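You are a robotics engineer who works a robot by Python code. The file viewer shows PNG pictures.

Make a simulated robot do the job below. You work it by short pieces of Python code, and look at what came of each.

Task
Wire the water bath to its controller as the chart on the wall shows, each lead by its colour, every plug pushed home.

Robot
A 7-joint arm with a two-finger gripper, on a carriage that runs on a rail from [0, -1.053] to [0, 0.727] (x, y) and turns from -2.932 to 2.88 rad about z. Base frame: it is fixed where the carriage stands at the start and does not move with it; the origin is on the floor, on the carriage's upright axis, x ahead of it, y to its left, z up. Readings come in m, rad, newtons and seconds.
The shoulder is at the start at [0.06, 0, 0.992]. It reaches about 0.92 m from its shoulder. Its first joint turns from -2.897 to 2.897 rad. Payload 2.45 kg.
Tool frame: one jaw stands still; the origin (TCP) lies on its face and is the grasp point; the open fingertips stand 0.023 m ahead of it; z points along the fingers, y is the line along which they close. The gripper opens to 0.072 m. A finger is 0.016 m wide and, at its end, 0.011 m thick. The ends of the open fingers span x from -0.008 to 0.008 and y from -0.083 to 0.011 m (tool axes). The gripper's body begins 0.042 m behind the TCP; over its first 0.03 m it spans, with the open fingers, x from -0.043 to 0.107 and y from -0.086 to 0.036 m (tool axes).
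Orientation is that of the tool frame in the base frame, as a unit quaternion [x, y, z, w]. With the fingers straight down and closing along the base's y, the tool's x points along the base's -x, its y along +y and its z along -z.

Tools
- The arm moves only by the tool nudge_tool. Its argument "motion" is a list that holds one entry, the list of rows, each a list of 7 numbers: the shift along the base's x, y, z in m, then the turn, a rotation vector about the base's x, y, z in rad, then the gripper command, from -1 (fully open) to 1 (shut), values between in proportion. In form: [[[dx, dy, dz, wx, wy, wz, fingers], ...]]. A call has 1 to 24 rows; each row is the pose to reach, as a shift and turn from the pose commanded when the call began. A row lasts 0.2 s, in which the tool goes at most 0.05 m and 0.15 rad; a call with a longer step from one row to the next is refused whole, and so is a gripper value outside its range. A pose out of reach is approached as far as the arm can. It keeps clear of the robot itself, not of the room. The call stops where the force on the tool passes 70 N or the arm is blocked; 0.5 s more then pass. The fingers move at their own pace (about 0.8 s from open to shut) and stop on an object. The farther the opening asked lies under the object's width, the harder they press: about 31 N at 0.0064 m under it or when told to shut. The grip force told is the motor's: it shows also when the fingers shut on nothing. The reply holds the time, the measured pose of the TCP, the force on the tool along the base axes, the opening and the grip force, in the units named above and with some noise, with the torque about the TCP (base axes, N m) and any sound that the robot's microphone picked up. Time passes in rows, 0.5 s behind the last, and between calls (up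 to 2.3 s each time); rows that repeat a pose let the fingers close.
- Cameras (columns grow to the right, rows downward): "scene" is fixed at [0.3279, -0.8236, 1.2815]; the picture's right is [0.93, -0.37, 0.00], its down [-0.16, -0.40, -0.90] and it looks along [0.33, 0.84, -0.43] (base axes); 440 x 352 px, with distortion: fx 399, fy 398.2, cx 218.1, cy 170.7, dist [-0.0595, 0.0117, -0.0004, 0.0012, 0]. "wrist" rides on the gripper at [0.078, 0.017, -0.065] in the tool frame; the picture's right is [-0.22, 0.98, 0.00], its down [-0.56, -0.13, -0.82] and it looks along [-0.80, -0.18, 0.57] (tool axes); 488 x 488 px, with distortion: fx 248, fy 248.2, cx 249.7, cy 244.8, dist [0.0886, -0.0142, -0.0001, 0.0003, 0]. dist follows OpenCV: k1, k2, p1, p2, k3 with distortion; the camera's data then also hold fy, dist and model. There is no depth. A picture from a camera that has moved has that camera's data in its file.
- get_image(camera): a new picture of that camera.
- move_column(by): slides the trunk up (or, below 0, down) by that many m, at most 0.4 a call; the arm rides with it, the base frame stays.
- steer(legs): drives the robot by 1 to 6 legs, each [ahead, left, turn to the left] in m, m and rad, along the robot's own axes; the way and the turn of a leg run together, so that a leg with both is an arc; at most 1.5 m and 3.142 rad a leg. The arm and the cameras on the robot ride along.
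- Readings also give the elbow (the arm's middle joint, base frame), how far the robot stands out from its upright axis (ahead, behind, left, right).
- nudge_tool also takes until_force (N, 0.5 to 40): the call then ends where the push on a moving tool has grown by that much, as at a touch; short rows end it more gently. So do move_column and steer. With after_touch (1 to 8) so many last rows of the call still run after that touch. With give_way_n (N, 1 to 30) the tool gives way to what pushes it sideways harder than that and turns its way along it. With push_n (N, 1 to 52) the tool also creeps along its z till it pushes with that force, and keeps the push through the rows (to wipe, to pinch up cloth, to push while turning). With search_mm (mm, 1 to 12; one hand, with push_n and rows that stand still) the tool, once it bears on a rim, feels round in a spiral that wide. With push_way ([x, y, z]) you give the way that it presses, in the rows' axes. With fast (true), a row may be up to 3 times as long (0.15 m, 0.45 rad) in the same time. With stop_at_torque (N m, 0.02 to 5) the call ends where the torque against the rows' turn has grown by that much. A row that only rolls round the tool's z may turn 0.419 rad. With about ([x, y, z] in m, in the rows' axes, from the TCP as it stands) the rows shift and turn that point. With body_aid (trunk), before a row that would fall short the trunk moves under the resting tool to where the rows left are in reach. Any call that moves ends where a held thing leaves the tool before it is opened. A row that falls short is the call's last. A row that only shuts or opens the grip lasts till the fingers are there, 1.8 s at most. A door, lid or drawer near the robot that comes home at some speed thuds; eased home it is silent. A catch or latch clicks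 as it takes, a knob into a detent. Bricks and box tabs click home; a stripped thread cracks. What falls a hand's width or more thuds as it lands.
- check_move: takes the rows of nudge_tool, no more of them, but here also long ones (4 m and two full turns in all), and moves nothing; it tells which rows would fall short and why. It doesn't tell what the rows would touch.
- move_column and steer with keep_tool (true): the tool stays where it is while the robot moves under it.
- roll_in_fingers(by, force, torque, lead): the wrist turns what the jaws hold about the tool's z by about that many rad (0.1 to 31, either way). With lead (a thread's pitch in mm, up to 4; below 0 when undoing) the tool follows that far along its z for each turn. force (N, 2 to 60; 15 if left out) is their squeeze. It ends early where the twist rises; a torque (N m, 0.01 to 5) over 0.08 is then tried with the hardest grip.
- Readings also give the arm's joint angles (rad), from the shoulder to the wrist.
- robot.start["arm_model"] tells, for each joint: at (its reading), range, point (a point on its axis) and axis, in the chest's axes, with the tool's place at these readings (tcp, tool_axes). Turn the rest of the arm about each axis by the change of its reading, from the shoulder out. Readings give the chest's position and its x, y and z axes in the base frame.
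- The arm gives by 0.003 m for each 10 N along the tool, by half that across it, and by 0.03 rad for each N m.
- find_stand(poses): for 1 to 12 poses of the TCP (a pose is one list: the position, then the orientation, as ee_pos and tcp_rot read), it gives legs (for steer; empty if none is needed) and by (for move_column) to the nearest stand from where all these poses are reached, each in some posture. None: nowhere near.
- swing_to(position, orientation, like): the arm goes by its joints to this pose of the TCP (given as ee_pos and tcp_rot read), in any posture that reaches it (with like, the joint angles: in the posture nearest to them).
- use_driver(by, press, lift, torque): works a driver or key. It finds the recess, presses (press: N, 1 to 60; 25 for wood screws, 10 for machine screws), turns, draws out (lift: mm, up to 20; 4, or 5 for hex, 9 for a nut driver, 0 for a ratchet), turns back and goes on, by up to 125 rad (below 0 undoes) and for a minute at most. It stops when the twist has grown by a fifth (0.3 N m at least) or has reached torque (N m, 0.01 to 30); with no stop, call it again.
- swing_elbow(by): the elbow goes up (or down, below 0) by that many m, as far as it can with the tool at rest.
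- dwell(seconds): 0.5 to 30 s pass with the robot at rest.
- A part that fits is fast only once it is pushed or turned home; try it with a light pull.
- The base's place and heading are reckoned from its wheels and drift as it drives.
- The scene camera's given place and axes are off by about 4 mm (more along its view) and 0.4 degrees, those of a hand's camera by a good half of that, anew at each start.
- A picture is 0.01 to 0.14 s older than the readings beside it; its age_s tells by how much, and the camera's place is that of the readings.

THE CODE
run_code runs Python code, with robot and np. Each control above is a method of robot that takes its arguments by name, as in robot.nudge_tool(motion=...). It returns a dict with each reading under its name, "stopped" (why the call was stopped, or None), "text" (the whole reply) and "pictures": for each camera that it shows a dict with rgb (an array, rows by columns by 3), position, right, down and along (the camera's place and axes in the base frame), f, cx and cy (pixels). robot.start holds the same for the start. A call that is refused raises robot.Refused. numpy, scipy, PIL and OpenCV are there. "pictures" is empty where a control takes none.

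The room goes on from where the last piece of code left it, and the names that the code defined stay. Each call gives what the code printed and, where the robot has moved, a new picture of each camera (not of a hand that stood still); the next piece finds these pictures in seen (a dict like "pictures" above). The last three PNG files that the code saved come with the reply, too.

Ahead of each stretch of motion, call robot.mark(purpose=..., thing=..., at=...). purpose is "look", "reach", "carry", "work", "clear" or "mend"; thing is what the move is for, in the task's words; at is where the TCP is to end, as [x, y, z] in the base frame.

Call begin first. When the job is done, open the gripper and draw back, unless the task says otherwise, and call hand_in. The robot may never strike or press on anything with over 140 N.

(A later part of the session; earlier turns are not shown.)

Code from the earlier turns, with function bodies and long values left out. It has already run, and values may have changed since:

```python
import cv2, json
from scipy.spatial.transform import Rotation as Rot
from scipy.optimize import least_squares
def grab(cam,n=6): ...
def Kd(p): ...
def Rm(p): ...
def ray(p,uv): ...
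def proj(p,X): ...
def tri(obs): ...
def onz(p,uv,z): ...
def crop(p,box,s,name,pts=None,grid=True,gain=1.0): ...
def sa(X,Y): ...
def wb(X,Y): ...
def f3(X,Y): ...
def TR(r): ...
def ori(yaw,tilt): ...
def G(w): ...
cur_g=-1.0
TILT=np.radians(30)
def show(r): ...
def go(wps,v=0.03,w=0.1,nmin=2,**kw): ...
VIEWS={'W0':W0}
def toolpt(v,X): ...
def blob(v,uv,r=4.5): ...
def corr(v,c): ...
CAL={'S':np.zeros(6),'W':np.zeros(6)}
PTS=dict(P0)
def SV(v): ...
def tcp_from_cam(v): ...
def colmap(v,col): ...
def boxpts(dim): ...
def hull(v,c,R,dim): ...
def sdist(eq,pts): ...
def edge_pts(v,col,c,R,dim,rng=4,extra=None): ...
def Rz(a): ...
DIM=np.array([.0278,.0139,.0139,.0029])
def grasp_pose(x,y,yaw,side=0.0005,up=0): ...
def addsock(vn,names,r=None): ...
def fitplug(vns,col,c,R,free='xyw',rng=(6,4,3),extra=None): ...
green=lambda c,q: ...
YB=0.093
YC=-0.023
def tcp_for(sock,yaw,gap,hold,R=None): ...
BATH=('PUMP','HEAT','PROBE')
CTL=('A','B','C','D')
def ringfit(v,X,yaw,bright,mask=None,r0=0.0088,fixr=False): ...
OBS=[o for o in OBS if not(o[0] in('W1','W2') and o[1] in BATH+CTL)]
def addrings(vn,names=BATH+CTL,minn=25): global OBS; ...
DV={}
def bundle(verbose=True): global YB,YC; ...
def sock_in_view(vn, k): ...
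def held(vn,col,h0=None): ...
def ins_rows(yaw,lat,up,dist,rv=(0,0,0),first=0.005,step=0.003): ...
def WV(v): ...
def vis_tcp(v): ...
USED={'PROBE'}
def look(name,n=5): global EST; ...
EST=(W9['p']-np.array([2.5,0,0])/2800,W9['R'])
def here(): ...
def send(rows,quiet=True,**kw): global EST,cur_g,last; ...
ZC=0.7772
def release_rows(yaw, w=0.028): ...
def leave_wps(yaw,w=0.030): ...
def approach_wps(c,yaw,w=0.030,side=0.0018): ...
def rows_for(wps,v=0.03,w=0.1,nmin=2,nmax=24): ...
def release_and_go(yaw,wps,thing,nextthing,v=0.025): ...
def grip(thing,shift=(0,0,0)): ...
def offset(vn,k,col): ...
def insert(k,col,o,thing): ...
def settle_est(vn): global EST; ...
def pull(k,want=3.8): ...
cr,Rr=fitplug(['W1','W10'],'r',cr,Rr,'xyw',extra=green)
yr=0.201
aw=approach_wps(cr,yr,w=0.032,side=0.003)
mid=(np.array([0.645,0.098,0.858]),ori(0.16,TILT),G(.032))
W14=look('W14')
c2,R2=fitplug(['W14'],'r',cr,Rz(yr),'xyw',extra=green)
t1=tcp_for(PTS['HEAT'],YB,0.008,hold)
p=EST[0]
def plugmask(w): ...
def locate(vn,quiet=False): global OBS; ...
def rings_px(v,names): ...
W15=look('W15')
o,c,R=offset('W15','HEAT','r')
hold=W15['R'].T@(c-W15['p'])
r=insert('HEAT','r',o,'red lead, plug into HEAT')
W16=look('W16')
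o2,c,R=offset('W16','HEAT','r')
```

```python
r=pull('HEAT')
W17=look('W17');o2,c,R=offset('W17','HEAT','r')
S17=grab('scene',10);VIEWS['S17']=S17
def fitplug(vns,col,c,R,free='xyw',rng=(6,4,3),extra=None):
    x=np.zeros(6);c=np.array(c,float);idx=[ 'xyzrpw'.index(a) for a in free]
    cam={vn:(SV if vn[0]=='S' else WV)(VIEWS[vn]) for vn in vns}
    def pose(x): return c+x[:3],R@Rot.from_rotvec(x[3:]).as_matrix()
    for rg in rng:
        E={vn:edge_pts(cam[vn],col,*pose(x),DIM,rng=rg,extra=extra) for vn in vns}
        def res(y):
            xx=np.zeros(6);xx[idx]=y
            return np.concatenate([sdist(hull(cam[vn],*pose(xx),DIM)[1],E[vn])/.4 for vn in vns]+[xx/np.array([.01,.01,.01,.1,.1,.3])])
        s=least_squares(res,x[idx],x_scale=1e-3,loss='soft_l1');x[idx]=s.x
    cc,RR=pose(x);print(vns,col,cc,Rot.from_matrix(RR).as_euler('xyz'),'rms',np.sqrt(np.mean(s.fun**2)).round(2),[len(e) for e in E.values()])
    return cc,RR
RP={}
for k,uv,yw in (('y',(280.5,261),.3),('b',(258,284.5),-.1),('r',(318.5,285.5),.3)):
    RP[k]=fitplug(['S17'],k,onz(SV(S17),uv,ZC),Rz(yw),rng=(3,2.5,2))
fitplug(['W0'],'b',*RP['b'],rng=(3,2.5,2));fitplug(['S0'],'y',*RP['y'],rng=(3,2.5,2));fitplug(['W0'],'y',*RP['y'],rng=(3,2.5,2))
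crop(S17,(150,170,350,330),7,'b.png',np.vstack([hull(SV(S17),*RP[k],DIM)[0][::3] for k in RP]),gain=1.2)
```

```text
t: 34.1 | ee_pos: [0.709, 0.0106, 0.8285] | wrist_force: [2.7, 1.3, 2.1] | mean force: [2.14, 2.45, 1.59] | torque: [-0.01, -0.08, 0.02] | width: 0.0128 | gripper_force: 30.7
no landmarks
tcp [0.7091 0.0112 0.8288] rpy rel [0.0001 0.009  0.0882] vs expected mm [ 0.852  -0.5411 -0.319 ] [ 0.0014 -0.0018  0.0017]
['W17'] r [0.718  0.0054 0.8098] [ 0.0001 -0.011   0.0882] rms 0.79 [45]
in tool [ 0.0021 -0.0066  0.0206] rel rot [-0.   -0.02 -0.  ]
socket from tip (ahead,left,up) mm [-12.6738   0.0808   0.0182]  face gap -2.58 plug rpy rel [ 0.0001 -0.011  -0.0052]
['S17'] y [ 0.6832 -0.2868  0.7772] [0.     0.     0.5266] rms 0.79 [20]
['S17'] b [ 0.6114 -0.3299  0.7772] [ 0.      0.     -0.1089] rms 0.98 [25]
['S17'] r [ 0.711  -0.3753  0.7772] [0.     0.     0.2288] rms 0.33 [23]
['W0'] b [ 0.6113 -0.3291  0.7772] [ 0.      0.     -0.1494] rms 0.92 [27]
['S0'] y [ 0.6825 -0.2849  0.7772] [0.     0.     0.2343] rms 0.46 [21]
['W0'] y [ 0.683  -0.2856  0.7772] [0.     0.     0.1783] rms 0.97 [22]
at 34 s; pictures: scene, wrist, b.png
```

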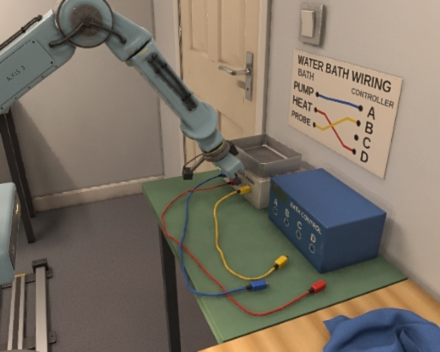

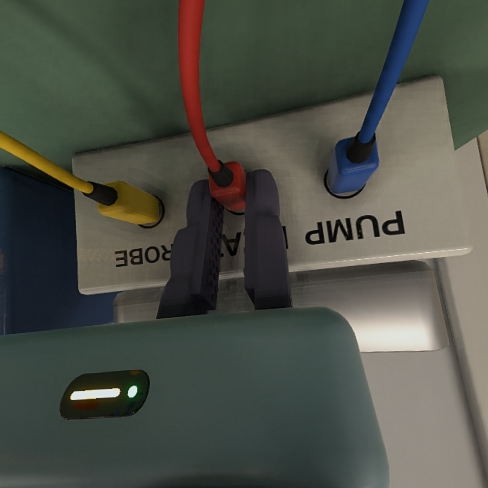

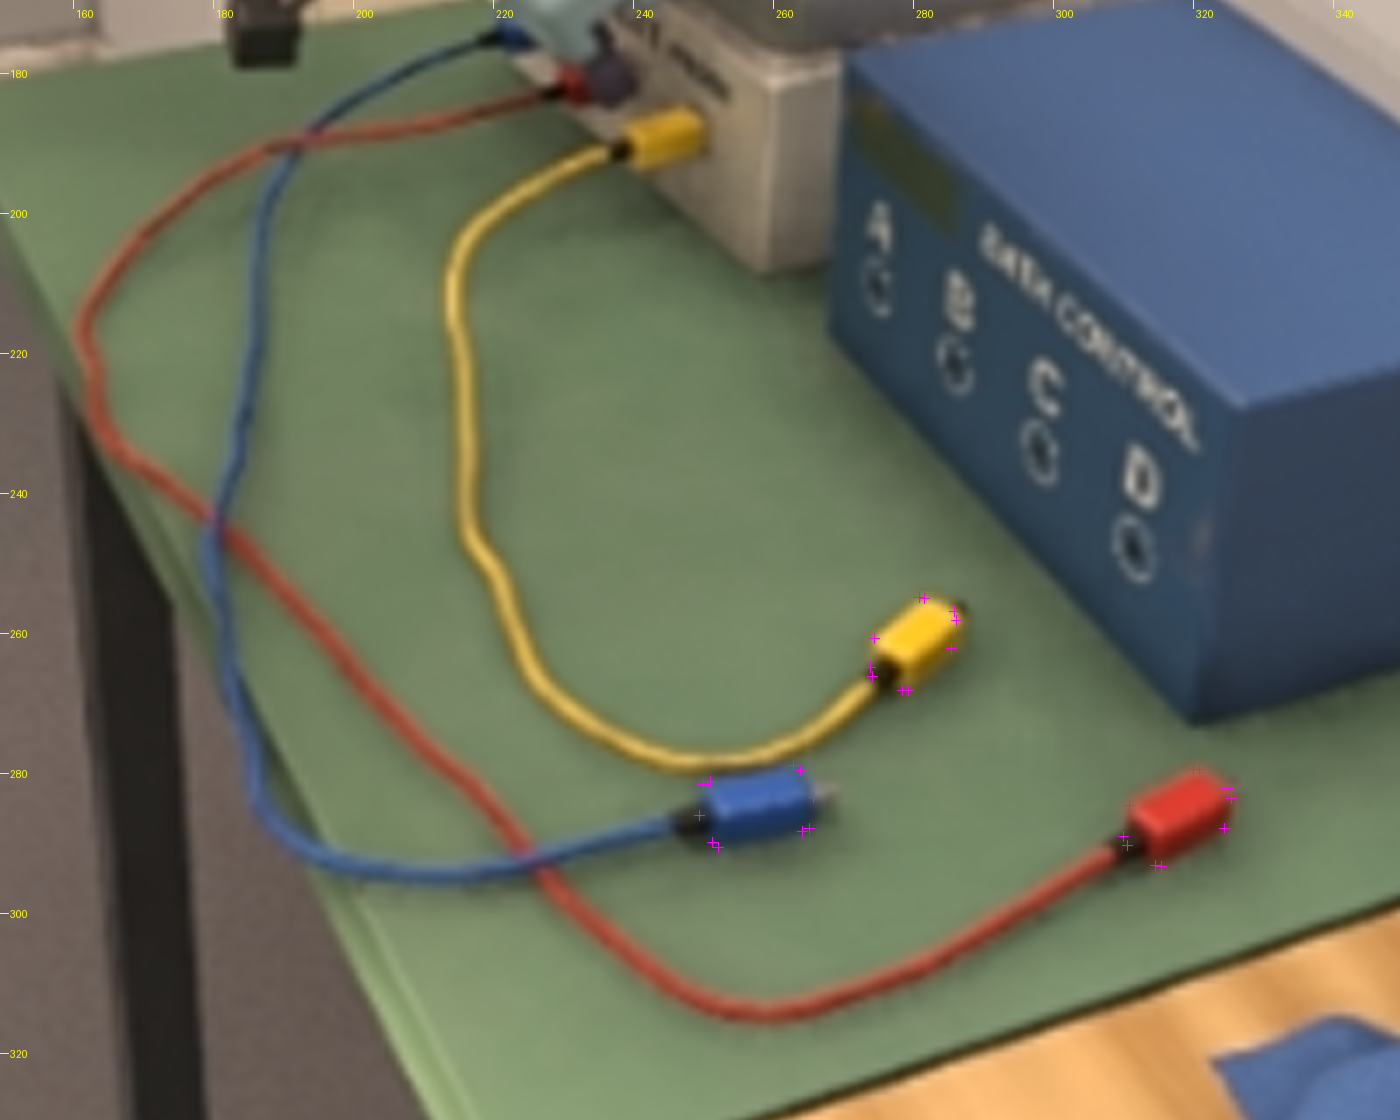

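```python
USED.add('HEAT')
cy,Ry=RP['y'];yy=0.52
pre=grasp_pose(cy[0],cy[1],yy,0.004)+Rz(yy)@[-0.012,0,0.045]
def chk(p,R):
    return robot.check_move(motion=[[[*(np.array(p)-EST[0]),*(R*Rot.from_matrix(EST[1]).inv()).as_rotvec(),0]]])['text']
a=chk(pre,ori(yy,TILT));b=chk(grasp_pose(cy[0],cy[1],yy),ori(yy,TILT));print(a,b)
assert 'every row' in a and 'every row' in b
lw=leave_wps(YB,0.023)
robot.mark(purpose='clear',thing='red lead, plug in HEAT',at=lw[-1][0].tolist())
send([[0,0,0,0,0,0,G(0.023)]])
robot.mark(purpose='reach',thing='yellow lead, controller-side plug',at=pre.tolist())
rows=rows_for(lw+[(np.array([0.665,-0.04,0.875]),ori(0.13,TILT),G(.028)),(np.array([0.655,-0.22,0.868]),ori(0.43,TILT),G(.032)),(pre,ori(yy,TILT),G(.032))],v=0.032);print(len(rows))
send(rows)
W18=look('W18')
cy,Ry=fitplug(['W18'],'y',cy,Rz(yy),'xyw',rng=(10,6,4,3),extra=green)
crop(W18,(60,20,460,340),3.5,'a.png',np.vstack([hull(WV(W18),cy,Ry,DIM)[0],rings_px(WV(W18),CTL)]),gain=1.3)
```

```text
every row is in reach every row is in reach
t: 34.7 | ee_pos: [0.7062, 0.0122, 0.8282] | wrist_force: [1.9, 1.3, 0.4] | mean force: [1.31, 1.91, 1.26] | torque: [0.05, -0.02, 0.01] | width: 0.0228 | gripper_force: 0.1
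14
t: 38.0 | ee_pos: [0.6565, -0.2842, 0.8407] | wrist_force: [0.2, 0.1, -0.1] | torque: [0.0, 0.01, -0.01] | width: 0.0319 | gripper_force: 0.0
W18 [('A', 0.15), ('B', 0.15), ('C', 0.3)] dv [ 0.8925 -0.6857  1.103  -0.279   0.1247  0.0805] res [-0.7 -0.1  0.5 -0.   0.5 -0. ]
tcp [ 0.6574 -0.2829  0.8397] rpy rel [0.0031 0.0021 0.5196] vs expected mm [-2.6005  4.5798 -1.0539] [ 0.0017  0.0034 -0.0004]
['W18'] y [ 0.6838 -0.2877  0.7772] [0.     0.     0.4459] rms 0.52 [92]
at 38 s; pictures: scene, wrist, a.png
```

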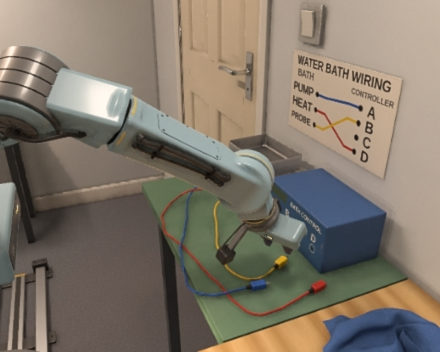

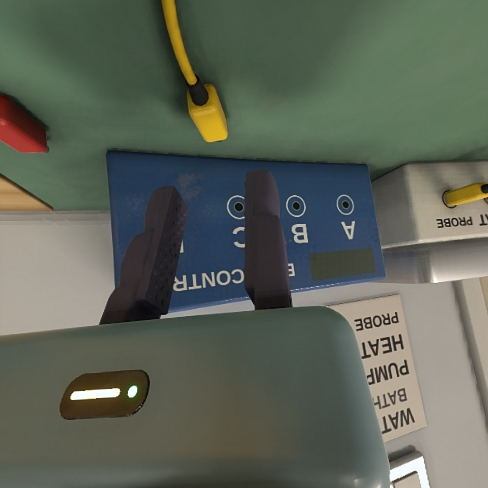

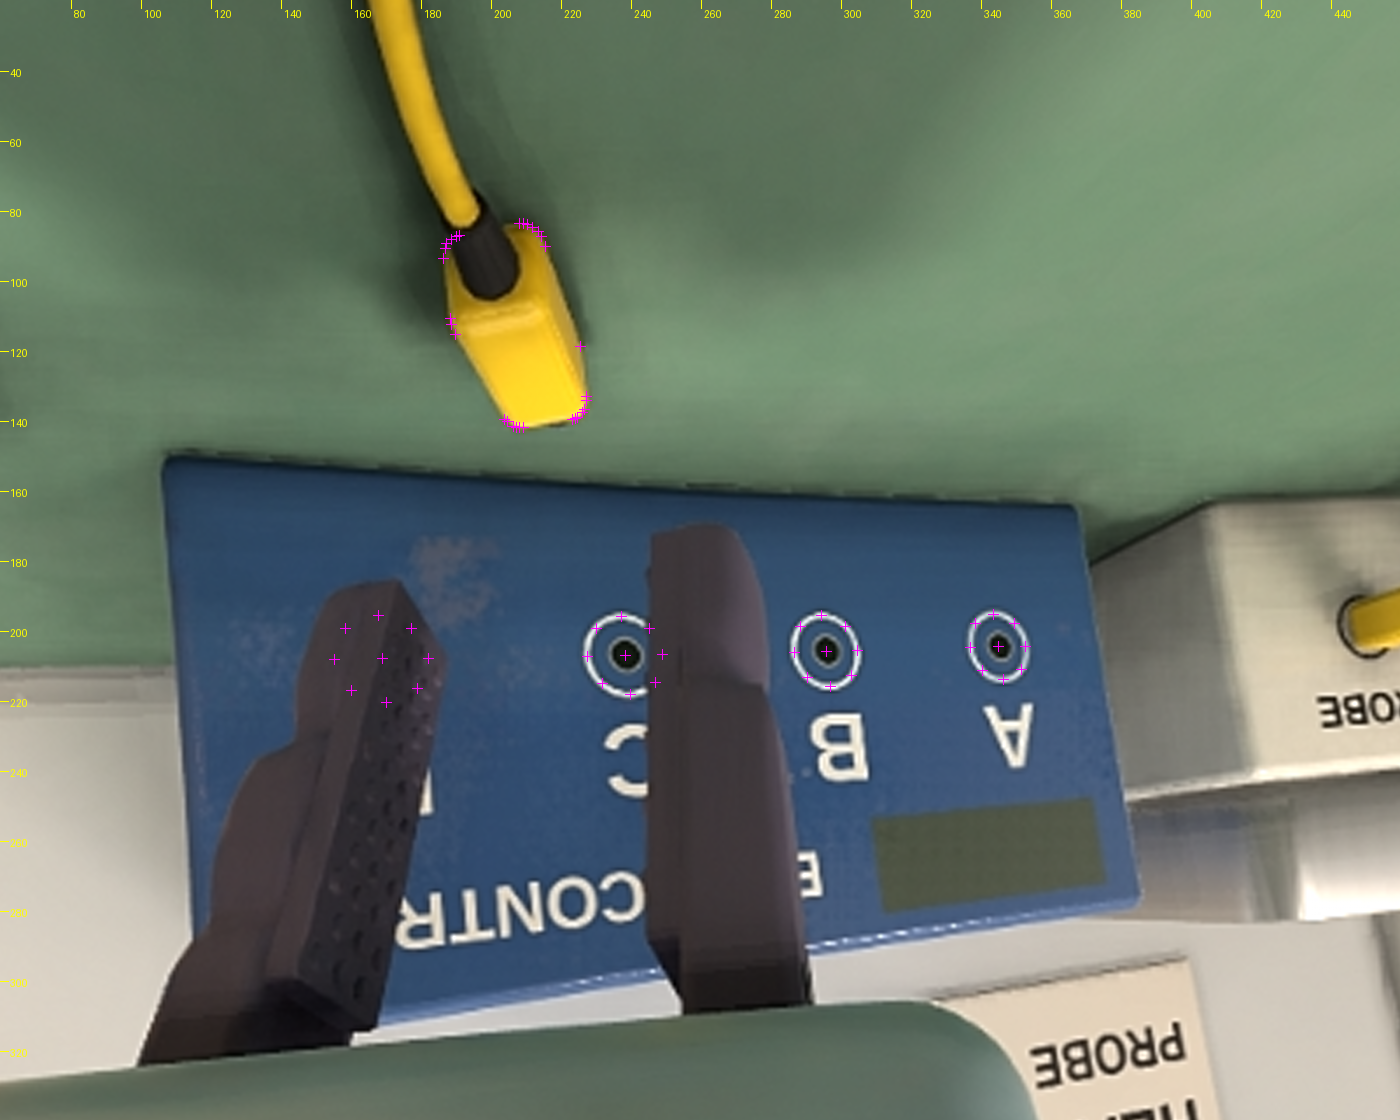

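```python
yy=0.446
aw=approach_wps(cy,yy,w=0.032,side=0.0028)[1:]
robot.mark(purpose='reach',thing='yellow lead, controller-side plug',at=aw[-1][0].tolist())
send(rows_for(aw,v=0.018))
W19=look('W19')
c2,R2=fitplug(['W19'],'y',cy,Rz(yy),'xyw',extra=green);it=W19['R'].T@(c2-W19['p']);print('in tool',it)
crop(W19,(100,100,400,330),4,'a.png',np.vstack([hull(WV(W19),c2,R2,DIM)[0],rings_px(WV(W19),CTL)]),gain=1.3)
```

```text
t: 39.2 | ee_pos: [0.6706, -0.2851, 0.7962] | wrist_force: [0.1, 0.5, -0.4] | torque: [-0.01, -0.01, -0.01] | width: 0.0321 | gripper_force: 0.1
W19 [('A', 0.15), ('B', 0.15), ('D', 0.3)] dv [ 0.3118  0.5668  1.2924  0.4476  0.3368 -0.6241] res [-0.5  0.3  0.4 -0.   0.1 -0.3]
tcp [ 0.6718 -0.2848  0.7968] rpy rel [-0.0022 -0.0009  0.4488] vs expected mm [-0.0827 -2.2481  0.9825] [-0.0016 -0.0018  0.0028]
['W19'] y [ 0.6843 -0.2875  0.7772] [0.     0.     0.4375] rms 0.49 [41]
in tool [ 0.0011 -0.0079  0.022 ]
at 39 s; pictures: scene, wrist, a.png
```

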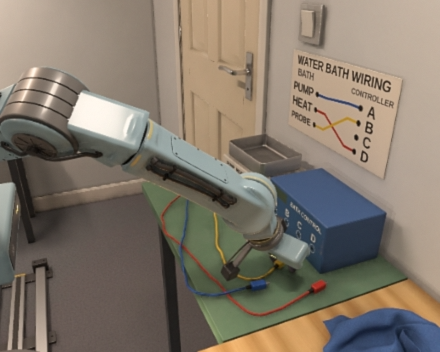

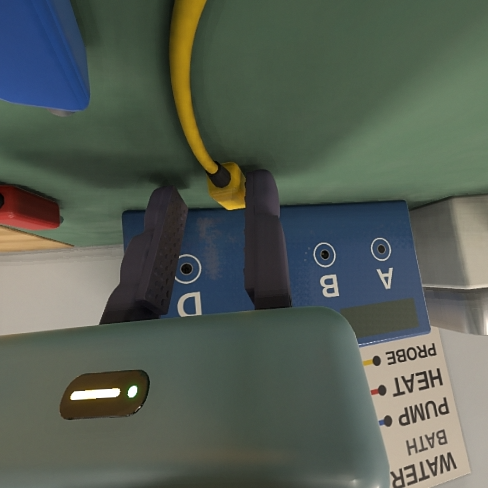

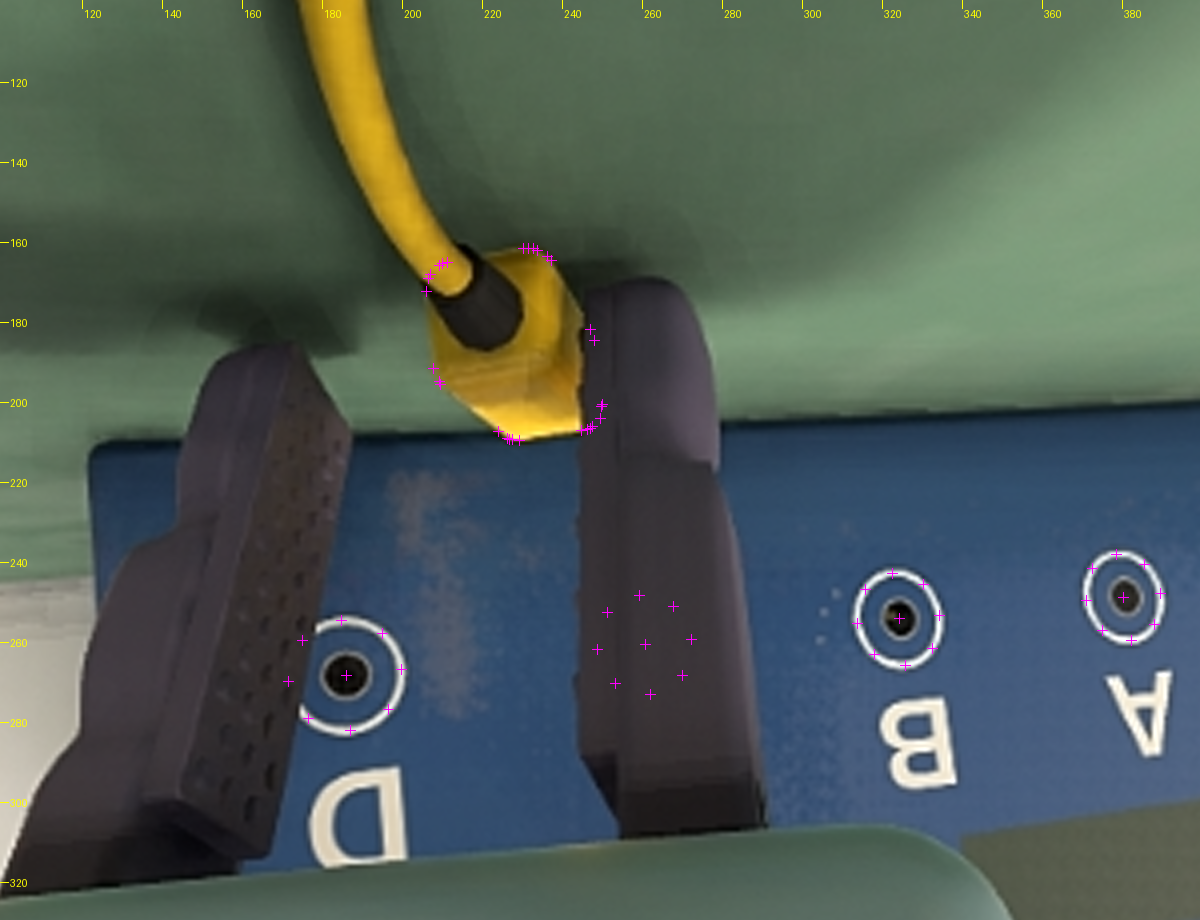

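```python
bundle(False)
for vn,d in DV.items():
    VIEWS[vn]['dv']=d
    VIEWS[vn]['p'],VIEWS[vn]['R']=vis_tcp(VIEWS[vn])
print(CAL,YB,YC,{k:PTS[k] for k in BATH+CTL})
EST=(W19['p'],W19['R'])
r=grip('yellow lead, controller-side plug',Rz(yy)@[0,-0.0008,-0.0007])
assert 0.0115<r['width']<0.0138
hold=np.array([0.0009,-0.0064,0.0214])
t1=tcp_for(PTS['B'],YC,0.008,hold);p=EST[0]
robot.mark(purpose='carry',thing='yellow lead, plug to B',at=t1.tolist())
send(rows_for([(p+[0.001,0.008,0.022],ori(0.39,TILT),1),(np.array([0.679,-0.235,0.831]),ori(0.12,TILT),1),(t1+Rz(YC)@[-0.008,-0.001,0.0],ori(YC,TILT),1),(t1,ori(YC,TILT),1)],v=0.022,w=0.08))
W20=look('W20')
o,c,R=offset('W20','B','y')
crop(W20,(90,110,400,290),4.5,'a.png',np.vstack([hull(WV(W20),c,R,DIM)[0],rings_px(WV(W20),CTL)]),gain=1.3)
```

```text
{'S': array([ 0.0037,  0.0024,  0.0005,  0.0036, -0.0076, -0.0014]), 'W': array([ 0.0014,  0.0008,  0.0015,  0.0017, -0.0028, -0.0023])} 0.0929185556193782 -0.01809492435234774 {'PUMP': array([0.7255, 0.0567, 0.8102]), 'HEAT': array([0.7301, 0.0068, 0.8102]), 'PROBE': array([ 0.7348, -0.0431,  0.8101]), 'A': array([ 0.7409, -0.1596,  0.8102]), 'B': array([ 0.74  , -0.2097,  0.8101]), 'C': array([ 0.7391, -0.2599,  0.8101]), 'D': array([ 0.7381, -0.3101,  0.8101])}
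t: 39.8 | ee_pos: [0.6724, -0.2873, 0.7956] | wrist_force: [0.3, 0.1, 0.2] | torque: [-0.02, -0.05, 0.01] | width: 0.013 | gripper_force: 30.2
t: 41.9 | ee_pos: [0.7017, -0.2036, 0.828] | wrist_force: [0.9, -0.8, 0.2] | torque: [0.01, -0.01, 0.03] | width: 0.013 | gripper_force: 30.5
W20 [('A', 0.15), ('B', 0.6), ('C', 0.15), ('D', 0.15)] dv [ 1.1113  0.0833 -0.3533  0.2166 -0.5426  1.2848] res [ 0.  -0.3 -0.1 -0.2  0.1 -0.  -0.   0.4]
tcp [ 0.7013 -0.2015  0.8283] rpy rel [ 0.0015  0.0005 -0.0187] vs expected mm [ 3.123   1.0539 -0.7718] [ 0.0015  0.0005 -0.0006]
['W20'] y [ 0.7103 -0.2081  0.8097] [ 0.0015 -0.0014 -0.0187] rms 0.38 [44]
in tool [ 0.0014 -0.0064  0.0207] rel rot [ 0.     -0.0019 -0.    ]
socket from tip (ahead,left,up) mm [ 5.6352 -1.1184  0.3995]  face gap 15.74 plug rpy rel [ 0.0015 -0.0014 -0.0006]
at 42 s; pictures: scene, wrist, a.png
```

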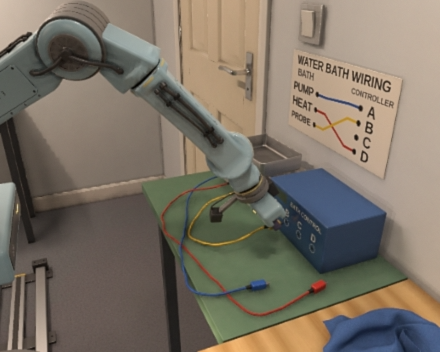

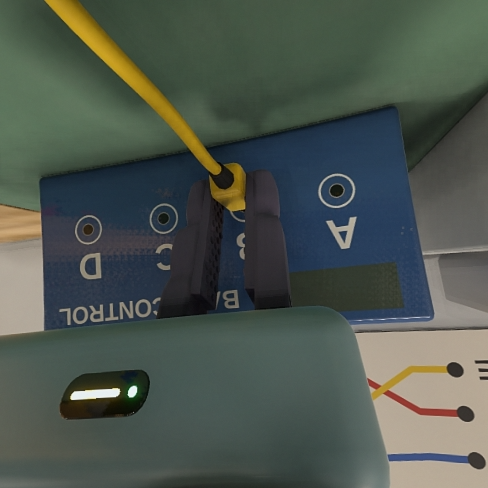

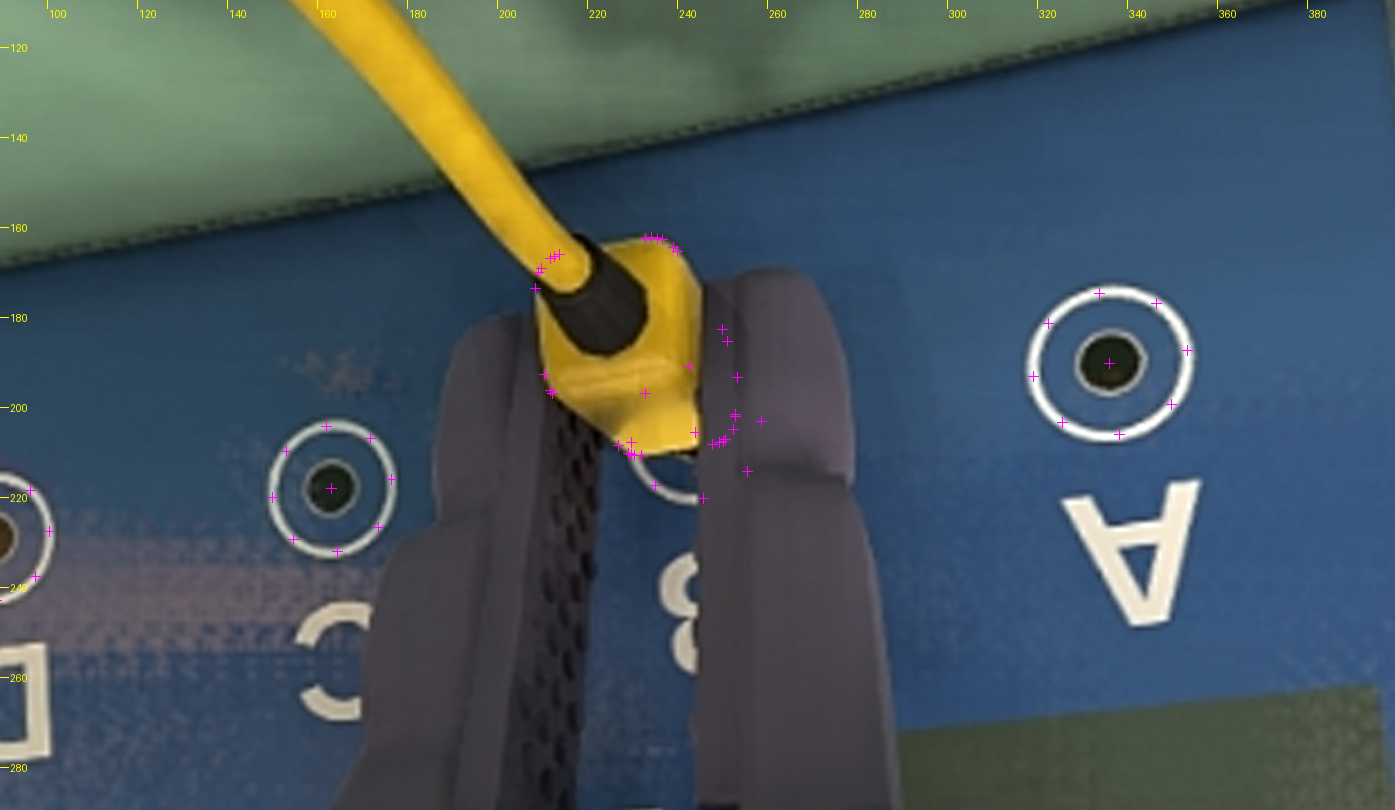

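```python
hold=W20['R'].T@(c-W20['p'])
r=insert('B','y',o,'yellow lead, plug into B')
W21=look('W21');settle_est('W21');o2,c,R=offset('W21','B','y')
crop(W21,(90,110,400,290),4.5,'a.png',np.vstack([rings_px(WV(W21),CTL)]),gain=1.3)
```

```text
t: 44.9 | ee_pos: [0.716, -0.2037, 0.8284] | wrist_force: [-19.5, 4.3, -0.2] | mean force: [-19.58, 4.29, -0.06] | torque: [0.07, 0.26, -0.04] | width: 0.013 | gripper_force: 30.6 | heard: snap
W21 [('A', 0.15), ('C', 0.15), ('D', 0.15)] dv [ 0.6736 -0.2951  0.1779 -0.2135 -0.0826 -0.8377] res [ 0.   0.1  0.1  0.1 -0.1 -0.2]
tcp [ 0.717  -0.2031  0.8293] rpy rel [ 0.006   0.0156 -0.0221] vs expected mm [-1.3943 -1.5451  0.5756] [ 0.0047  0.015  -0.0034]
['W21'] y [ 0.7261 -0.2096  0.8103] [ 0.006   0.0078 -0.0221] rms 0.32 [44]
in tool [ 0.0011 -0.0065  0.021 ] rel rot [ 0.     -0.0078 -0.    ]
socket from tip (ahead,left,up) mm [-10.1549   0.2645  -0.0185]  face gap -0.06 plug rpy rel [ 0.006   0.0078 -0.0041]
at 45 s; pictures: scene, wrist, a.png
```

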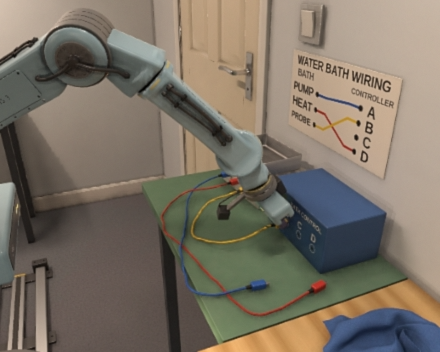

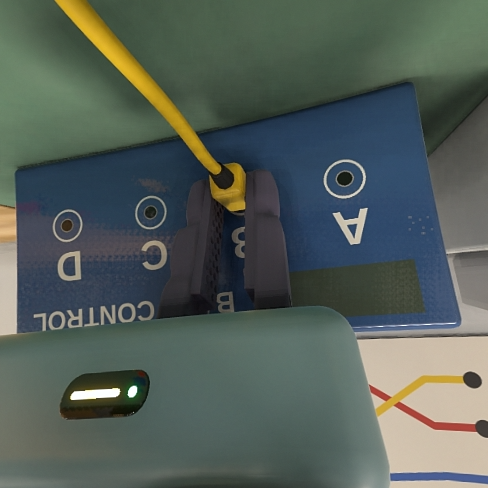

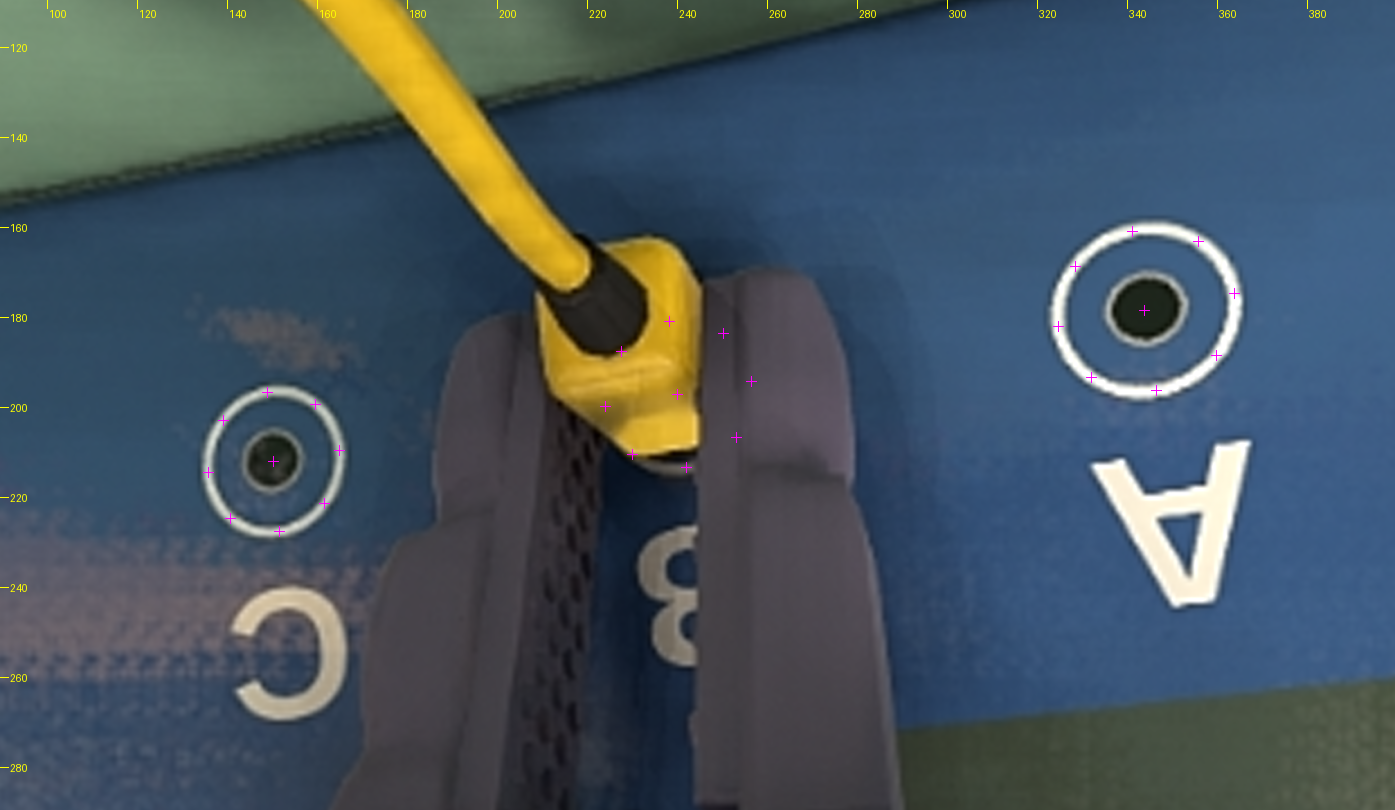

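```python
r=pull('B',5.0)
W22=look('W22');settle_est('W22');o2,c,R=offset('W22','B','y')
S22=grab('scene',10);VIEWS['S22']=S22
for k in 'br': RP[k]=fitplug(['S22'],k,*RP[k],rng=(3,2.5,2))
try:
    cb,Rb=fitplug(['W19'],'b',*RP['b'],rng=(25,15,8,4),extra=green)
    cr,Rr=fitplug(['W18','W19'],'r',*RP['r'],rng=(8,5,3),extra=green)
    crop(W19,(0,0,200,260),4,'a.png',np.vstack([hull(WV(W19),cb,Rb,DIM)[0],hull(WV(W19),cr,Rr,DIM)[0]]),gain=1.3)
except Exception as e: print(e)
crop(S22,(150,170,350,330),7,'b.png',np.vstack([hull(SV(S22),*RP[k],DIM)[0][::3] for k in 'br']),gain=1.2)
```

```text
t: 45.8 | ee_pos: [0.7162, -0.2033, 0.8286] | wrist_force: [4.0, 2.9, 0.0] | mean force: [3.74, 1.74, -0.4] | torque: [0.06, -0.03, 0.05] | width: 0.013 | gripper_force: 30.8
W22 [('A', 0.15), ('C', 0.15), ('D', 0.15)] dv [ 0.4324  0.2207  0.1102  0.2838 -0.0694  1.0978] res [-0.1 -0.2  0.4  0.1 -0.2  0.2]
tcp [ 0.7166 -0.2032  0.8288] rpy rel [ 0.0028 -0.0027 -0.0143] vs expected mm [ 0.5301  0.6071 -0.419 ] [-0.0035 -0.0182  0.0078]
['W22'] y [ 0.7261 -0.2098  0.81  ] [ 0.0028 -0.0101 -0.0143] rms 0.34 [44]
in tool [ 0.0011 -0.0065  0.0211] rel rot [ 0.     -0.0075  0.    ]
socket from tip (ahead,left,up) mm [-10.1854   0.2449  -0.1185]  face gap -0.09 plug rpy rel [ 0.0028 -0.0101  0.0038]
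['S22'] b [ 0.6114 -0.3311  0.7772] [ 0.      0.     -0.1075] rms 0.41 [25]
['S22'] r [ 0.7111 -0.3761  0.7772] [0.     0.     0.2264] rms 0.31 [23]
['W19'] b [ 0.6107 -0.3307  0.7772] [ 0.      0.     -0.0878] rms 0.65 [118]
['W18', 'W19'] r [ 0.71   -0.3769  0.7772] [0.     0.     0.2066] rms 0.94 [81, 67]
at 46 s; pictures: scene, wrist, a.png, b.png
```

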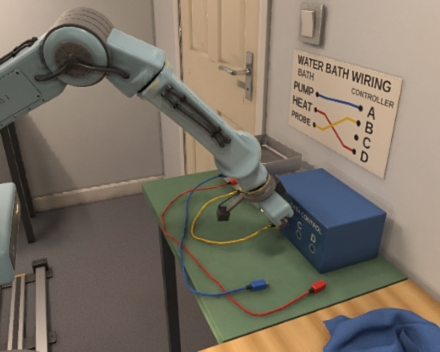

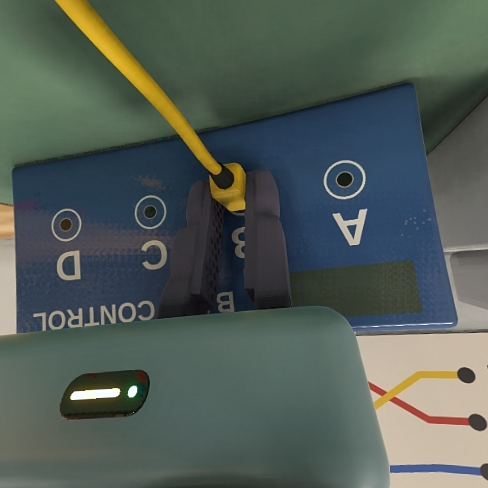

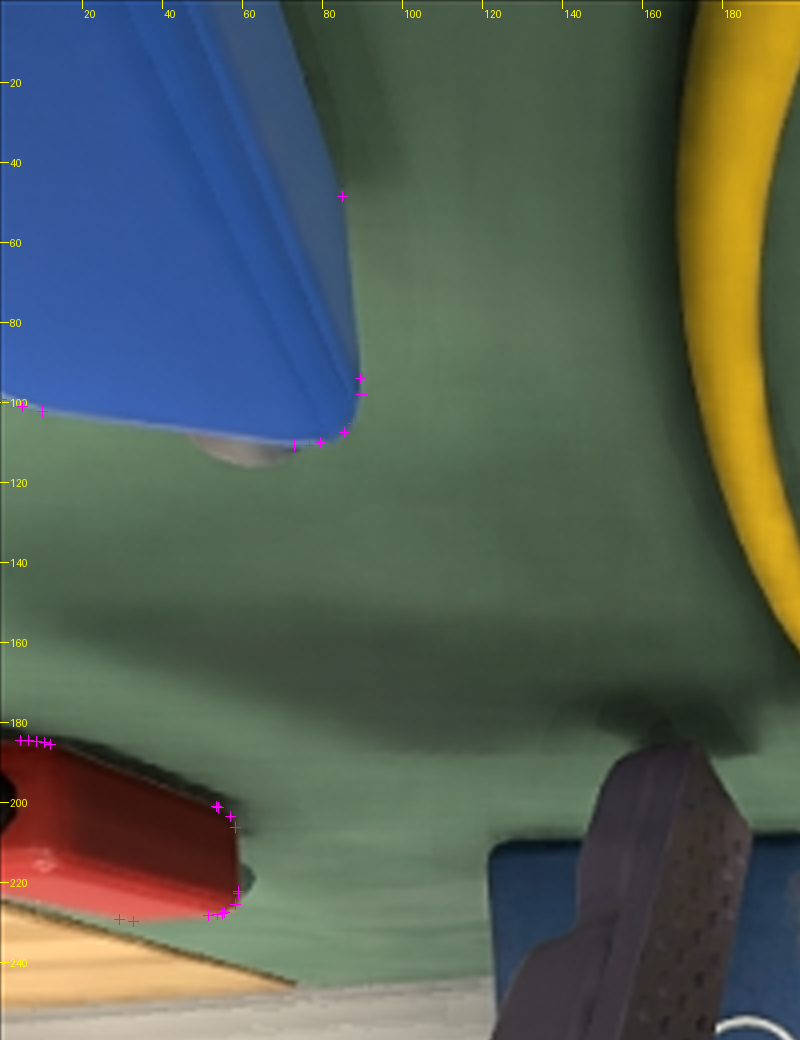

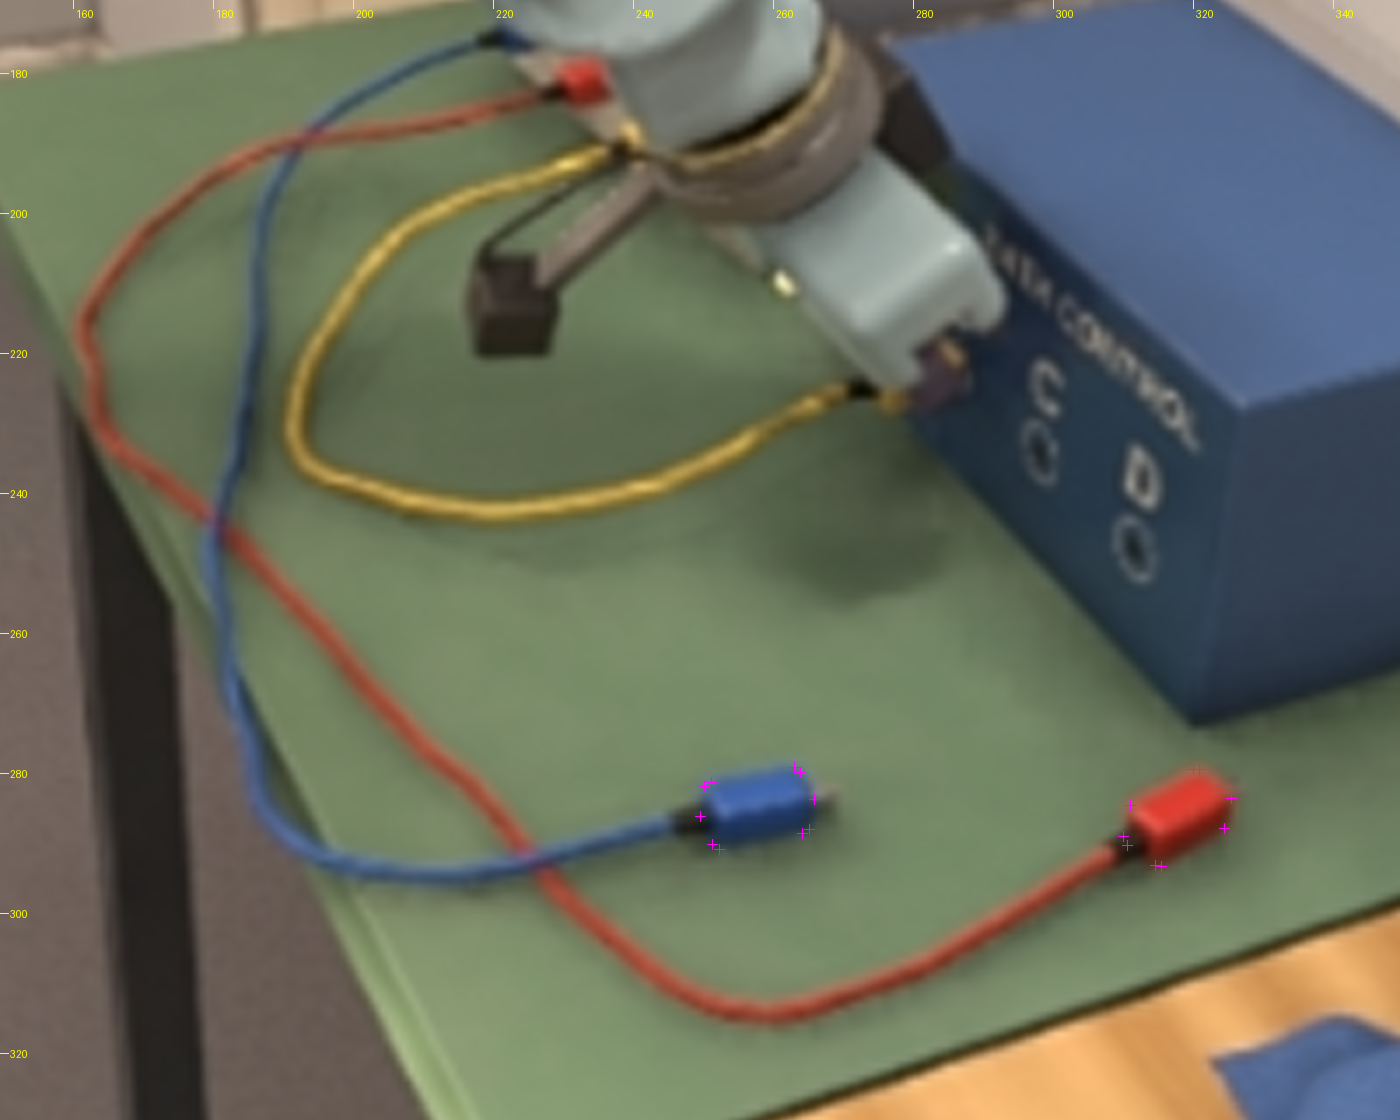

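```python
USED.add('B')
cb=np.array([0.6108,-0.3308,ZC]);yb=-0.095
aw=[(p+[0,0,.0015],R,g) for p,R,g in approach_wps(cb,yb,w=0.036,side=0.006)]
a=chk(aw[-1][0],aw[-1][1]);assert 'every row' in a,a
mid=(np.array([0.655,-0.255,0.862]),ori(-0.05,TILT),G(.034))
release_and_go(YC,[mid]+aw,'yellow lead, plug in B','blue lead, controller-side plug',v=0.028)
W23=look('W23')
c2,R2=fitplug(['W23'],'b',cb,Rz(yb),'xyw',extra=green);it=W23['R'].T@(c2-W23['p']);print('in tool',it)
crop(W23,(100,100,400,330),4,'a.png',np.vstack([hull(WV(W23),c2,R2,DIM)[0],rings_px(WV(W23),CTL)]),gain=1.3)
```

```text
t: 47.0 | ee_pos: [0.7162, -0.203, 0.8287] | wrist_force: [1.4, 3.5, -0.1] | mean force: [0.09, 1.89, 0.03] | torque: [0.02, 0.01, 0.02] | width: 0.0297 | gripper_force: 0.0
12
t: 49.9 | ee_pos: [0.6046, -0.3185, 0.7992] | wrist_force: [0.0, -0.4, 0.0] | torque: [0.0, -0.01, 0.01] | width: 0.035 | gripper_force: 0.0
W23 [('C', 0.15), ('D', 0.15)] dv [ 0.0704 -0.4794 -0.2207 -0.2911 -0.0933  0.0482] res [ 0.1 -0.  -0.1 -0.1]
tcp [ 0.6046 -0.3174  0.7979] rpy rel [-0.0046  0.0029 -0.0977] vs expected mm [ 1.0734 -0.3392  0.6136] [-0.0043  0.0033 -0.0026]
['W23'] b [ 0.612  -0.3311  0.7772] [ 0.      0.     -0.0827] rms 0.71 [83]
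in tool [ 0.0029 -0.0129  0.0223]
at 50 s; pictures: scene, wrist, a.png
```

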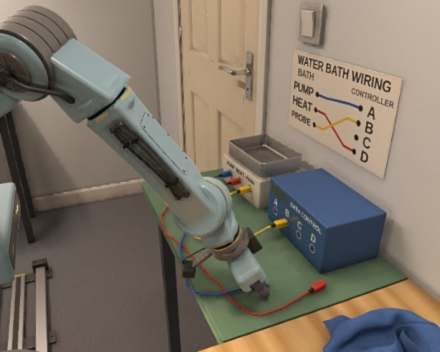

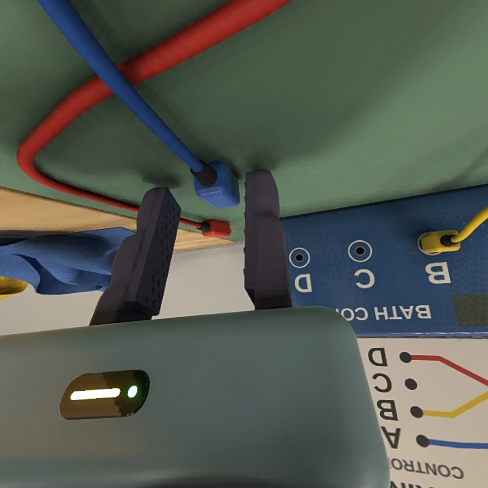

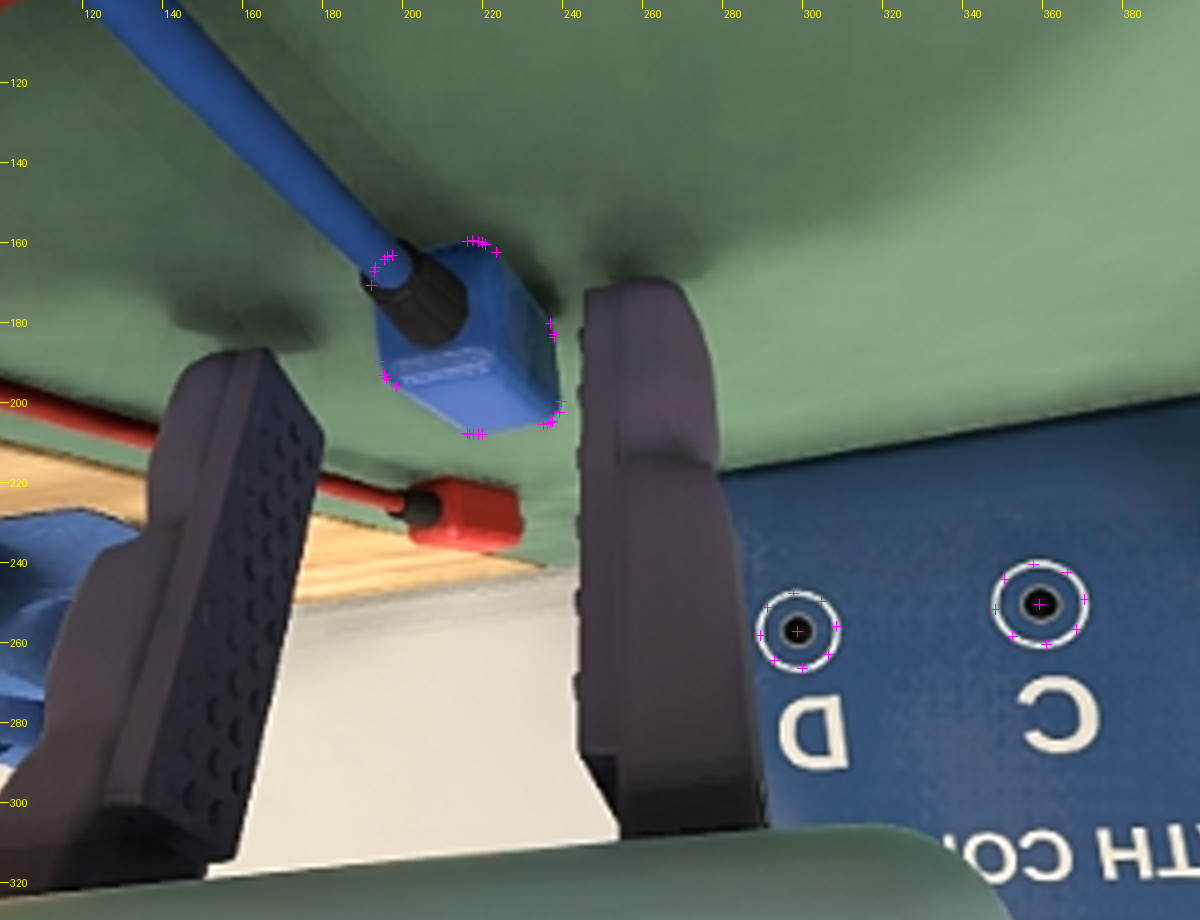

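```python
def grip_to(vn,it,thing,dyaw=0):
    v=VIEWS[vn];sh=v['R']@(it-np.array([0.0015,-0.0073,0.0207]))
    robot.mark(purpose='reach',thing=thing,at=(EST[0]+sh).tolist())
    return send([[*sh,0,0,dyaw,G(.026)],[*sh,0,0,dyaw,1.0]])
r=grip_to('W23',it,'blue lead, controller-side plug',0.01)
assert 0.0115<r['width']<0.0138
hold=np.array([0.0013,-0.0064,0.0209])
t1=tcp_for(PTS['A'],YC,0.009,hold);p=EST[0]
robot.mark(purpose='carry',thing='blue lead, plug to A',at=t1.tolist())
send(rows_for([(p+[0.006,0.010,0.036],ori(-0.08,TILT),1),(np.array([0.645,-0.235,0.862]),ori(-0.05,TILT),1),(np.array([0.676,-0.163,0.850]),ori(YC,TILT),1),(t1+Rz(YC)@[-0.006,0,0.003],ori(YC,TILT),1),(t1,ori(YC,TILT),1)],v=0.026))
W24=look('W24')
o,c,R=offset('W24','A','b')
crop(W24,(90,110,400,290),4.5,'a.png',np.vstack([hull(WV(W24),c,R,DIM)[0],rings_px(WV(W24),CTL)]),gain=1.3)
```

```text
t: 50.8 | ee_pos: [0.6035, -0.3232, 0.7959] | wrist_force: [0.1, 0.4, 0.5] | torque: [0.0, 0.0, -0.01] | width: 0.0129 | gripper_force: 31.2
t: 53.6 | ee_pos: [0.6968, -0.1521, 0.8286] | wrist_force: [0.0, -0.5, -0.8] | torque: [-0.02, 0.05, -0.01] | width: 0.0129 | gripper_force: 30.8
W24 [('A', 0.6), ('C', 0.15), ('D', 0.15)] dv [ 0.4715 -0.1246 -0.9349 -0.0321  0.4468 -0.0961] res [ 0.3 -0.   0.3 -0.  -0.3  0. ]
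tcp [ 0.6964 -0.1505  0.8286] rpy rel [ 0.0029  0.0007 -0.0271] vs expected mm [-2.2827  1.8658 -0.2661] [ 0.0029  0.0006 -0.009 ]
['W24'] b [ 0.7042 -0.1567  0.8108] [ 0.0029 -0.0041 -0.0271] rms 1.75 [23]
in tool [ 0.002  -0.006   0.0195] rel rot [-0.     -0.0048  0.    ]
socket from tip (ahead,left,up) mm [12.6707 -1.9569 -0.722 ]  face gap 22.77 plug rpy rel [ 0.0029 -0.0042 -0.009 ]
at 54 s; pictures: scene, wrist, a.png
```

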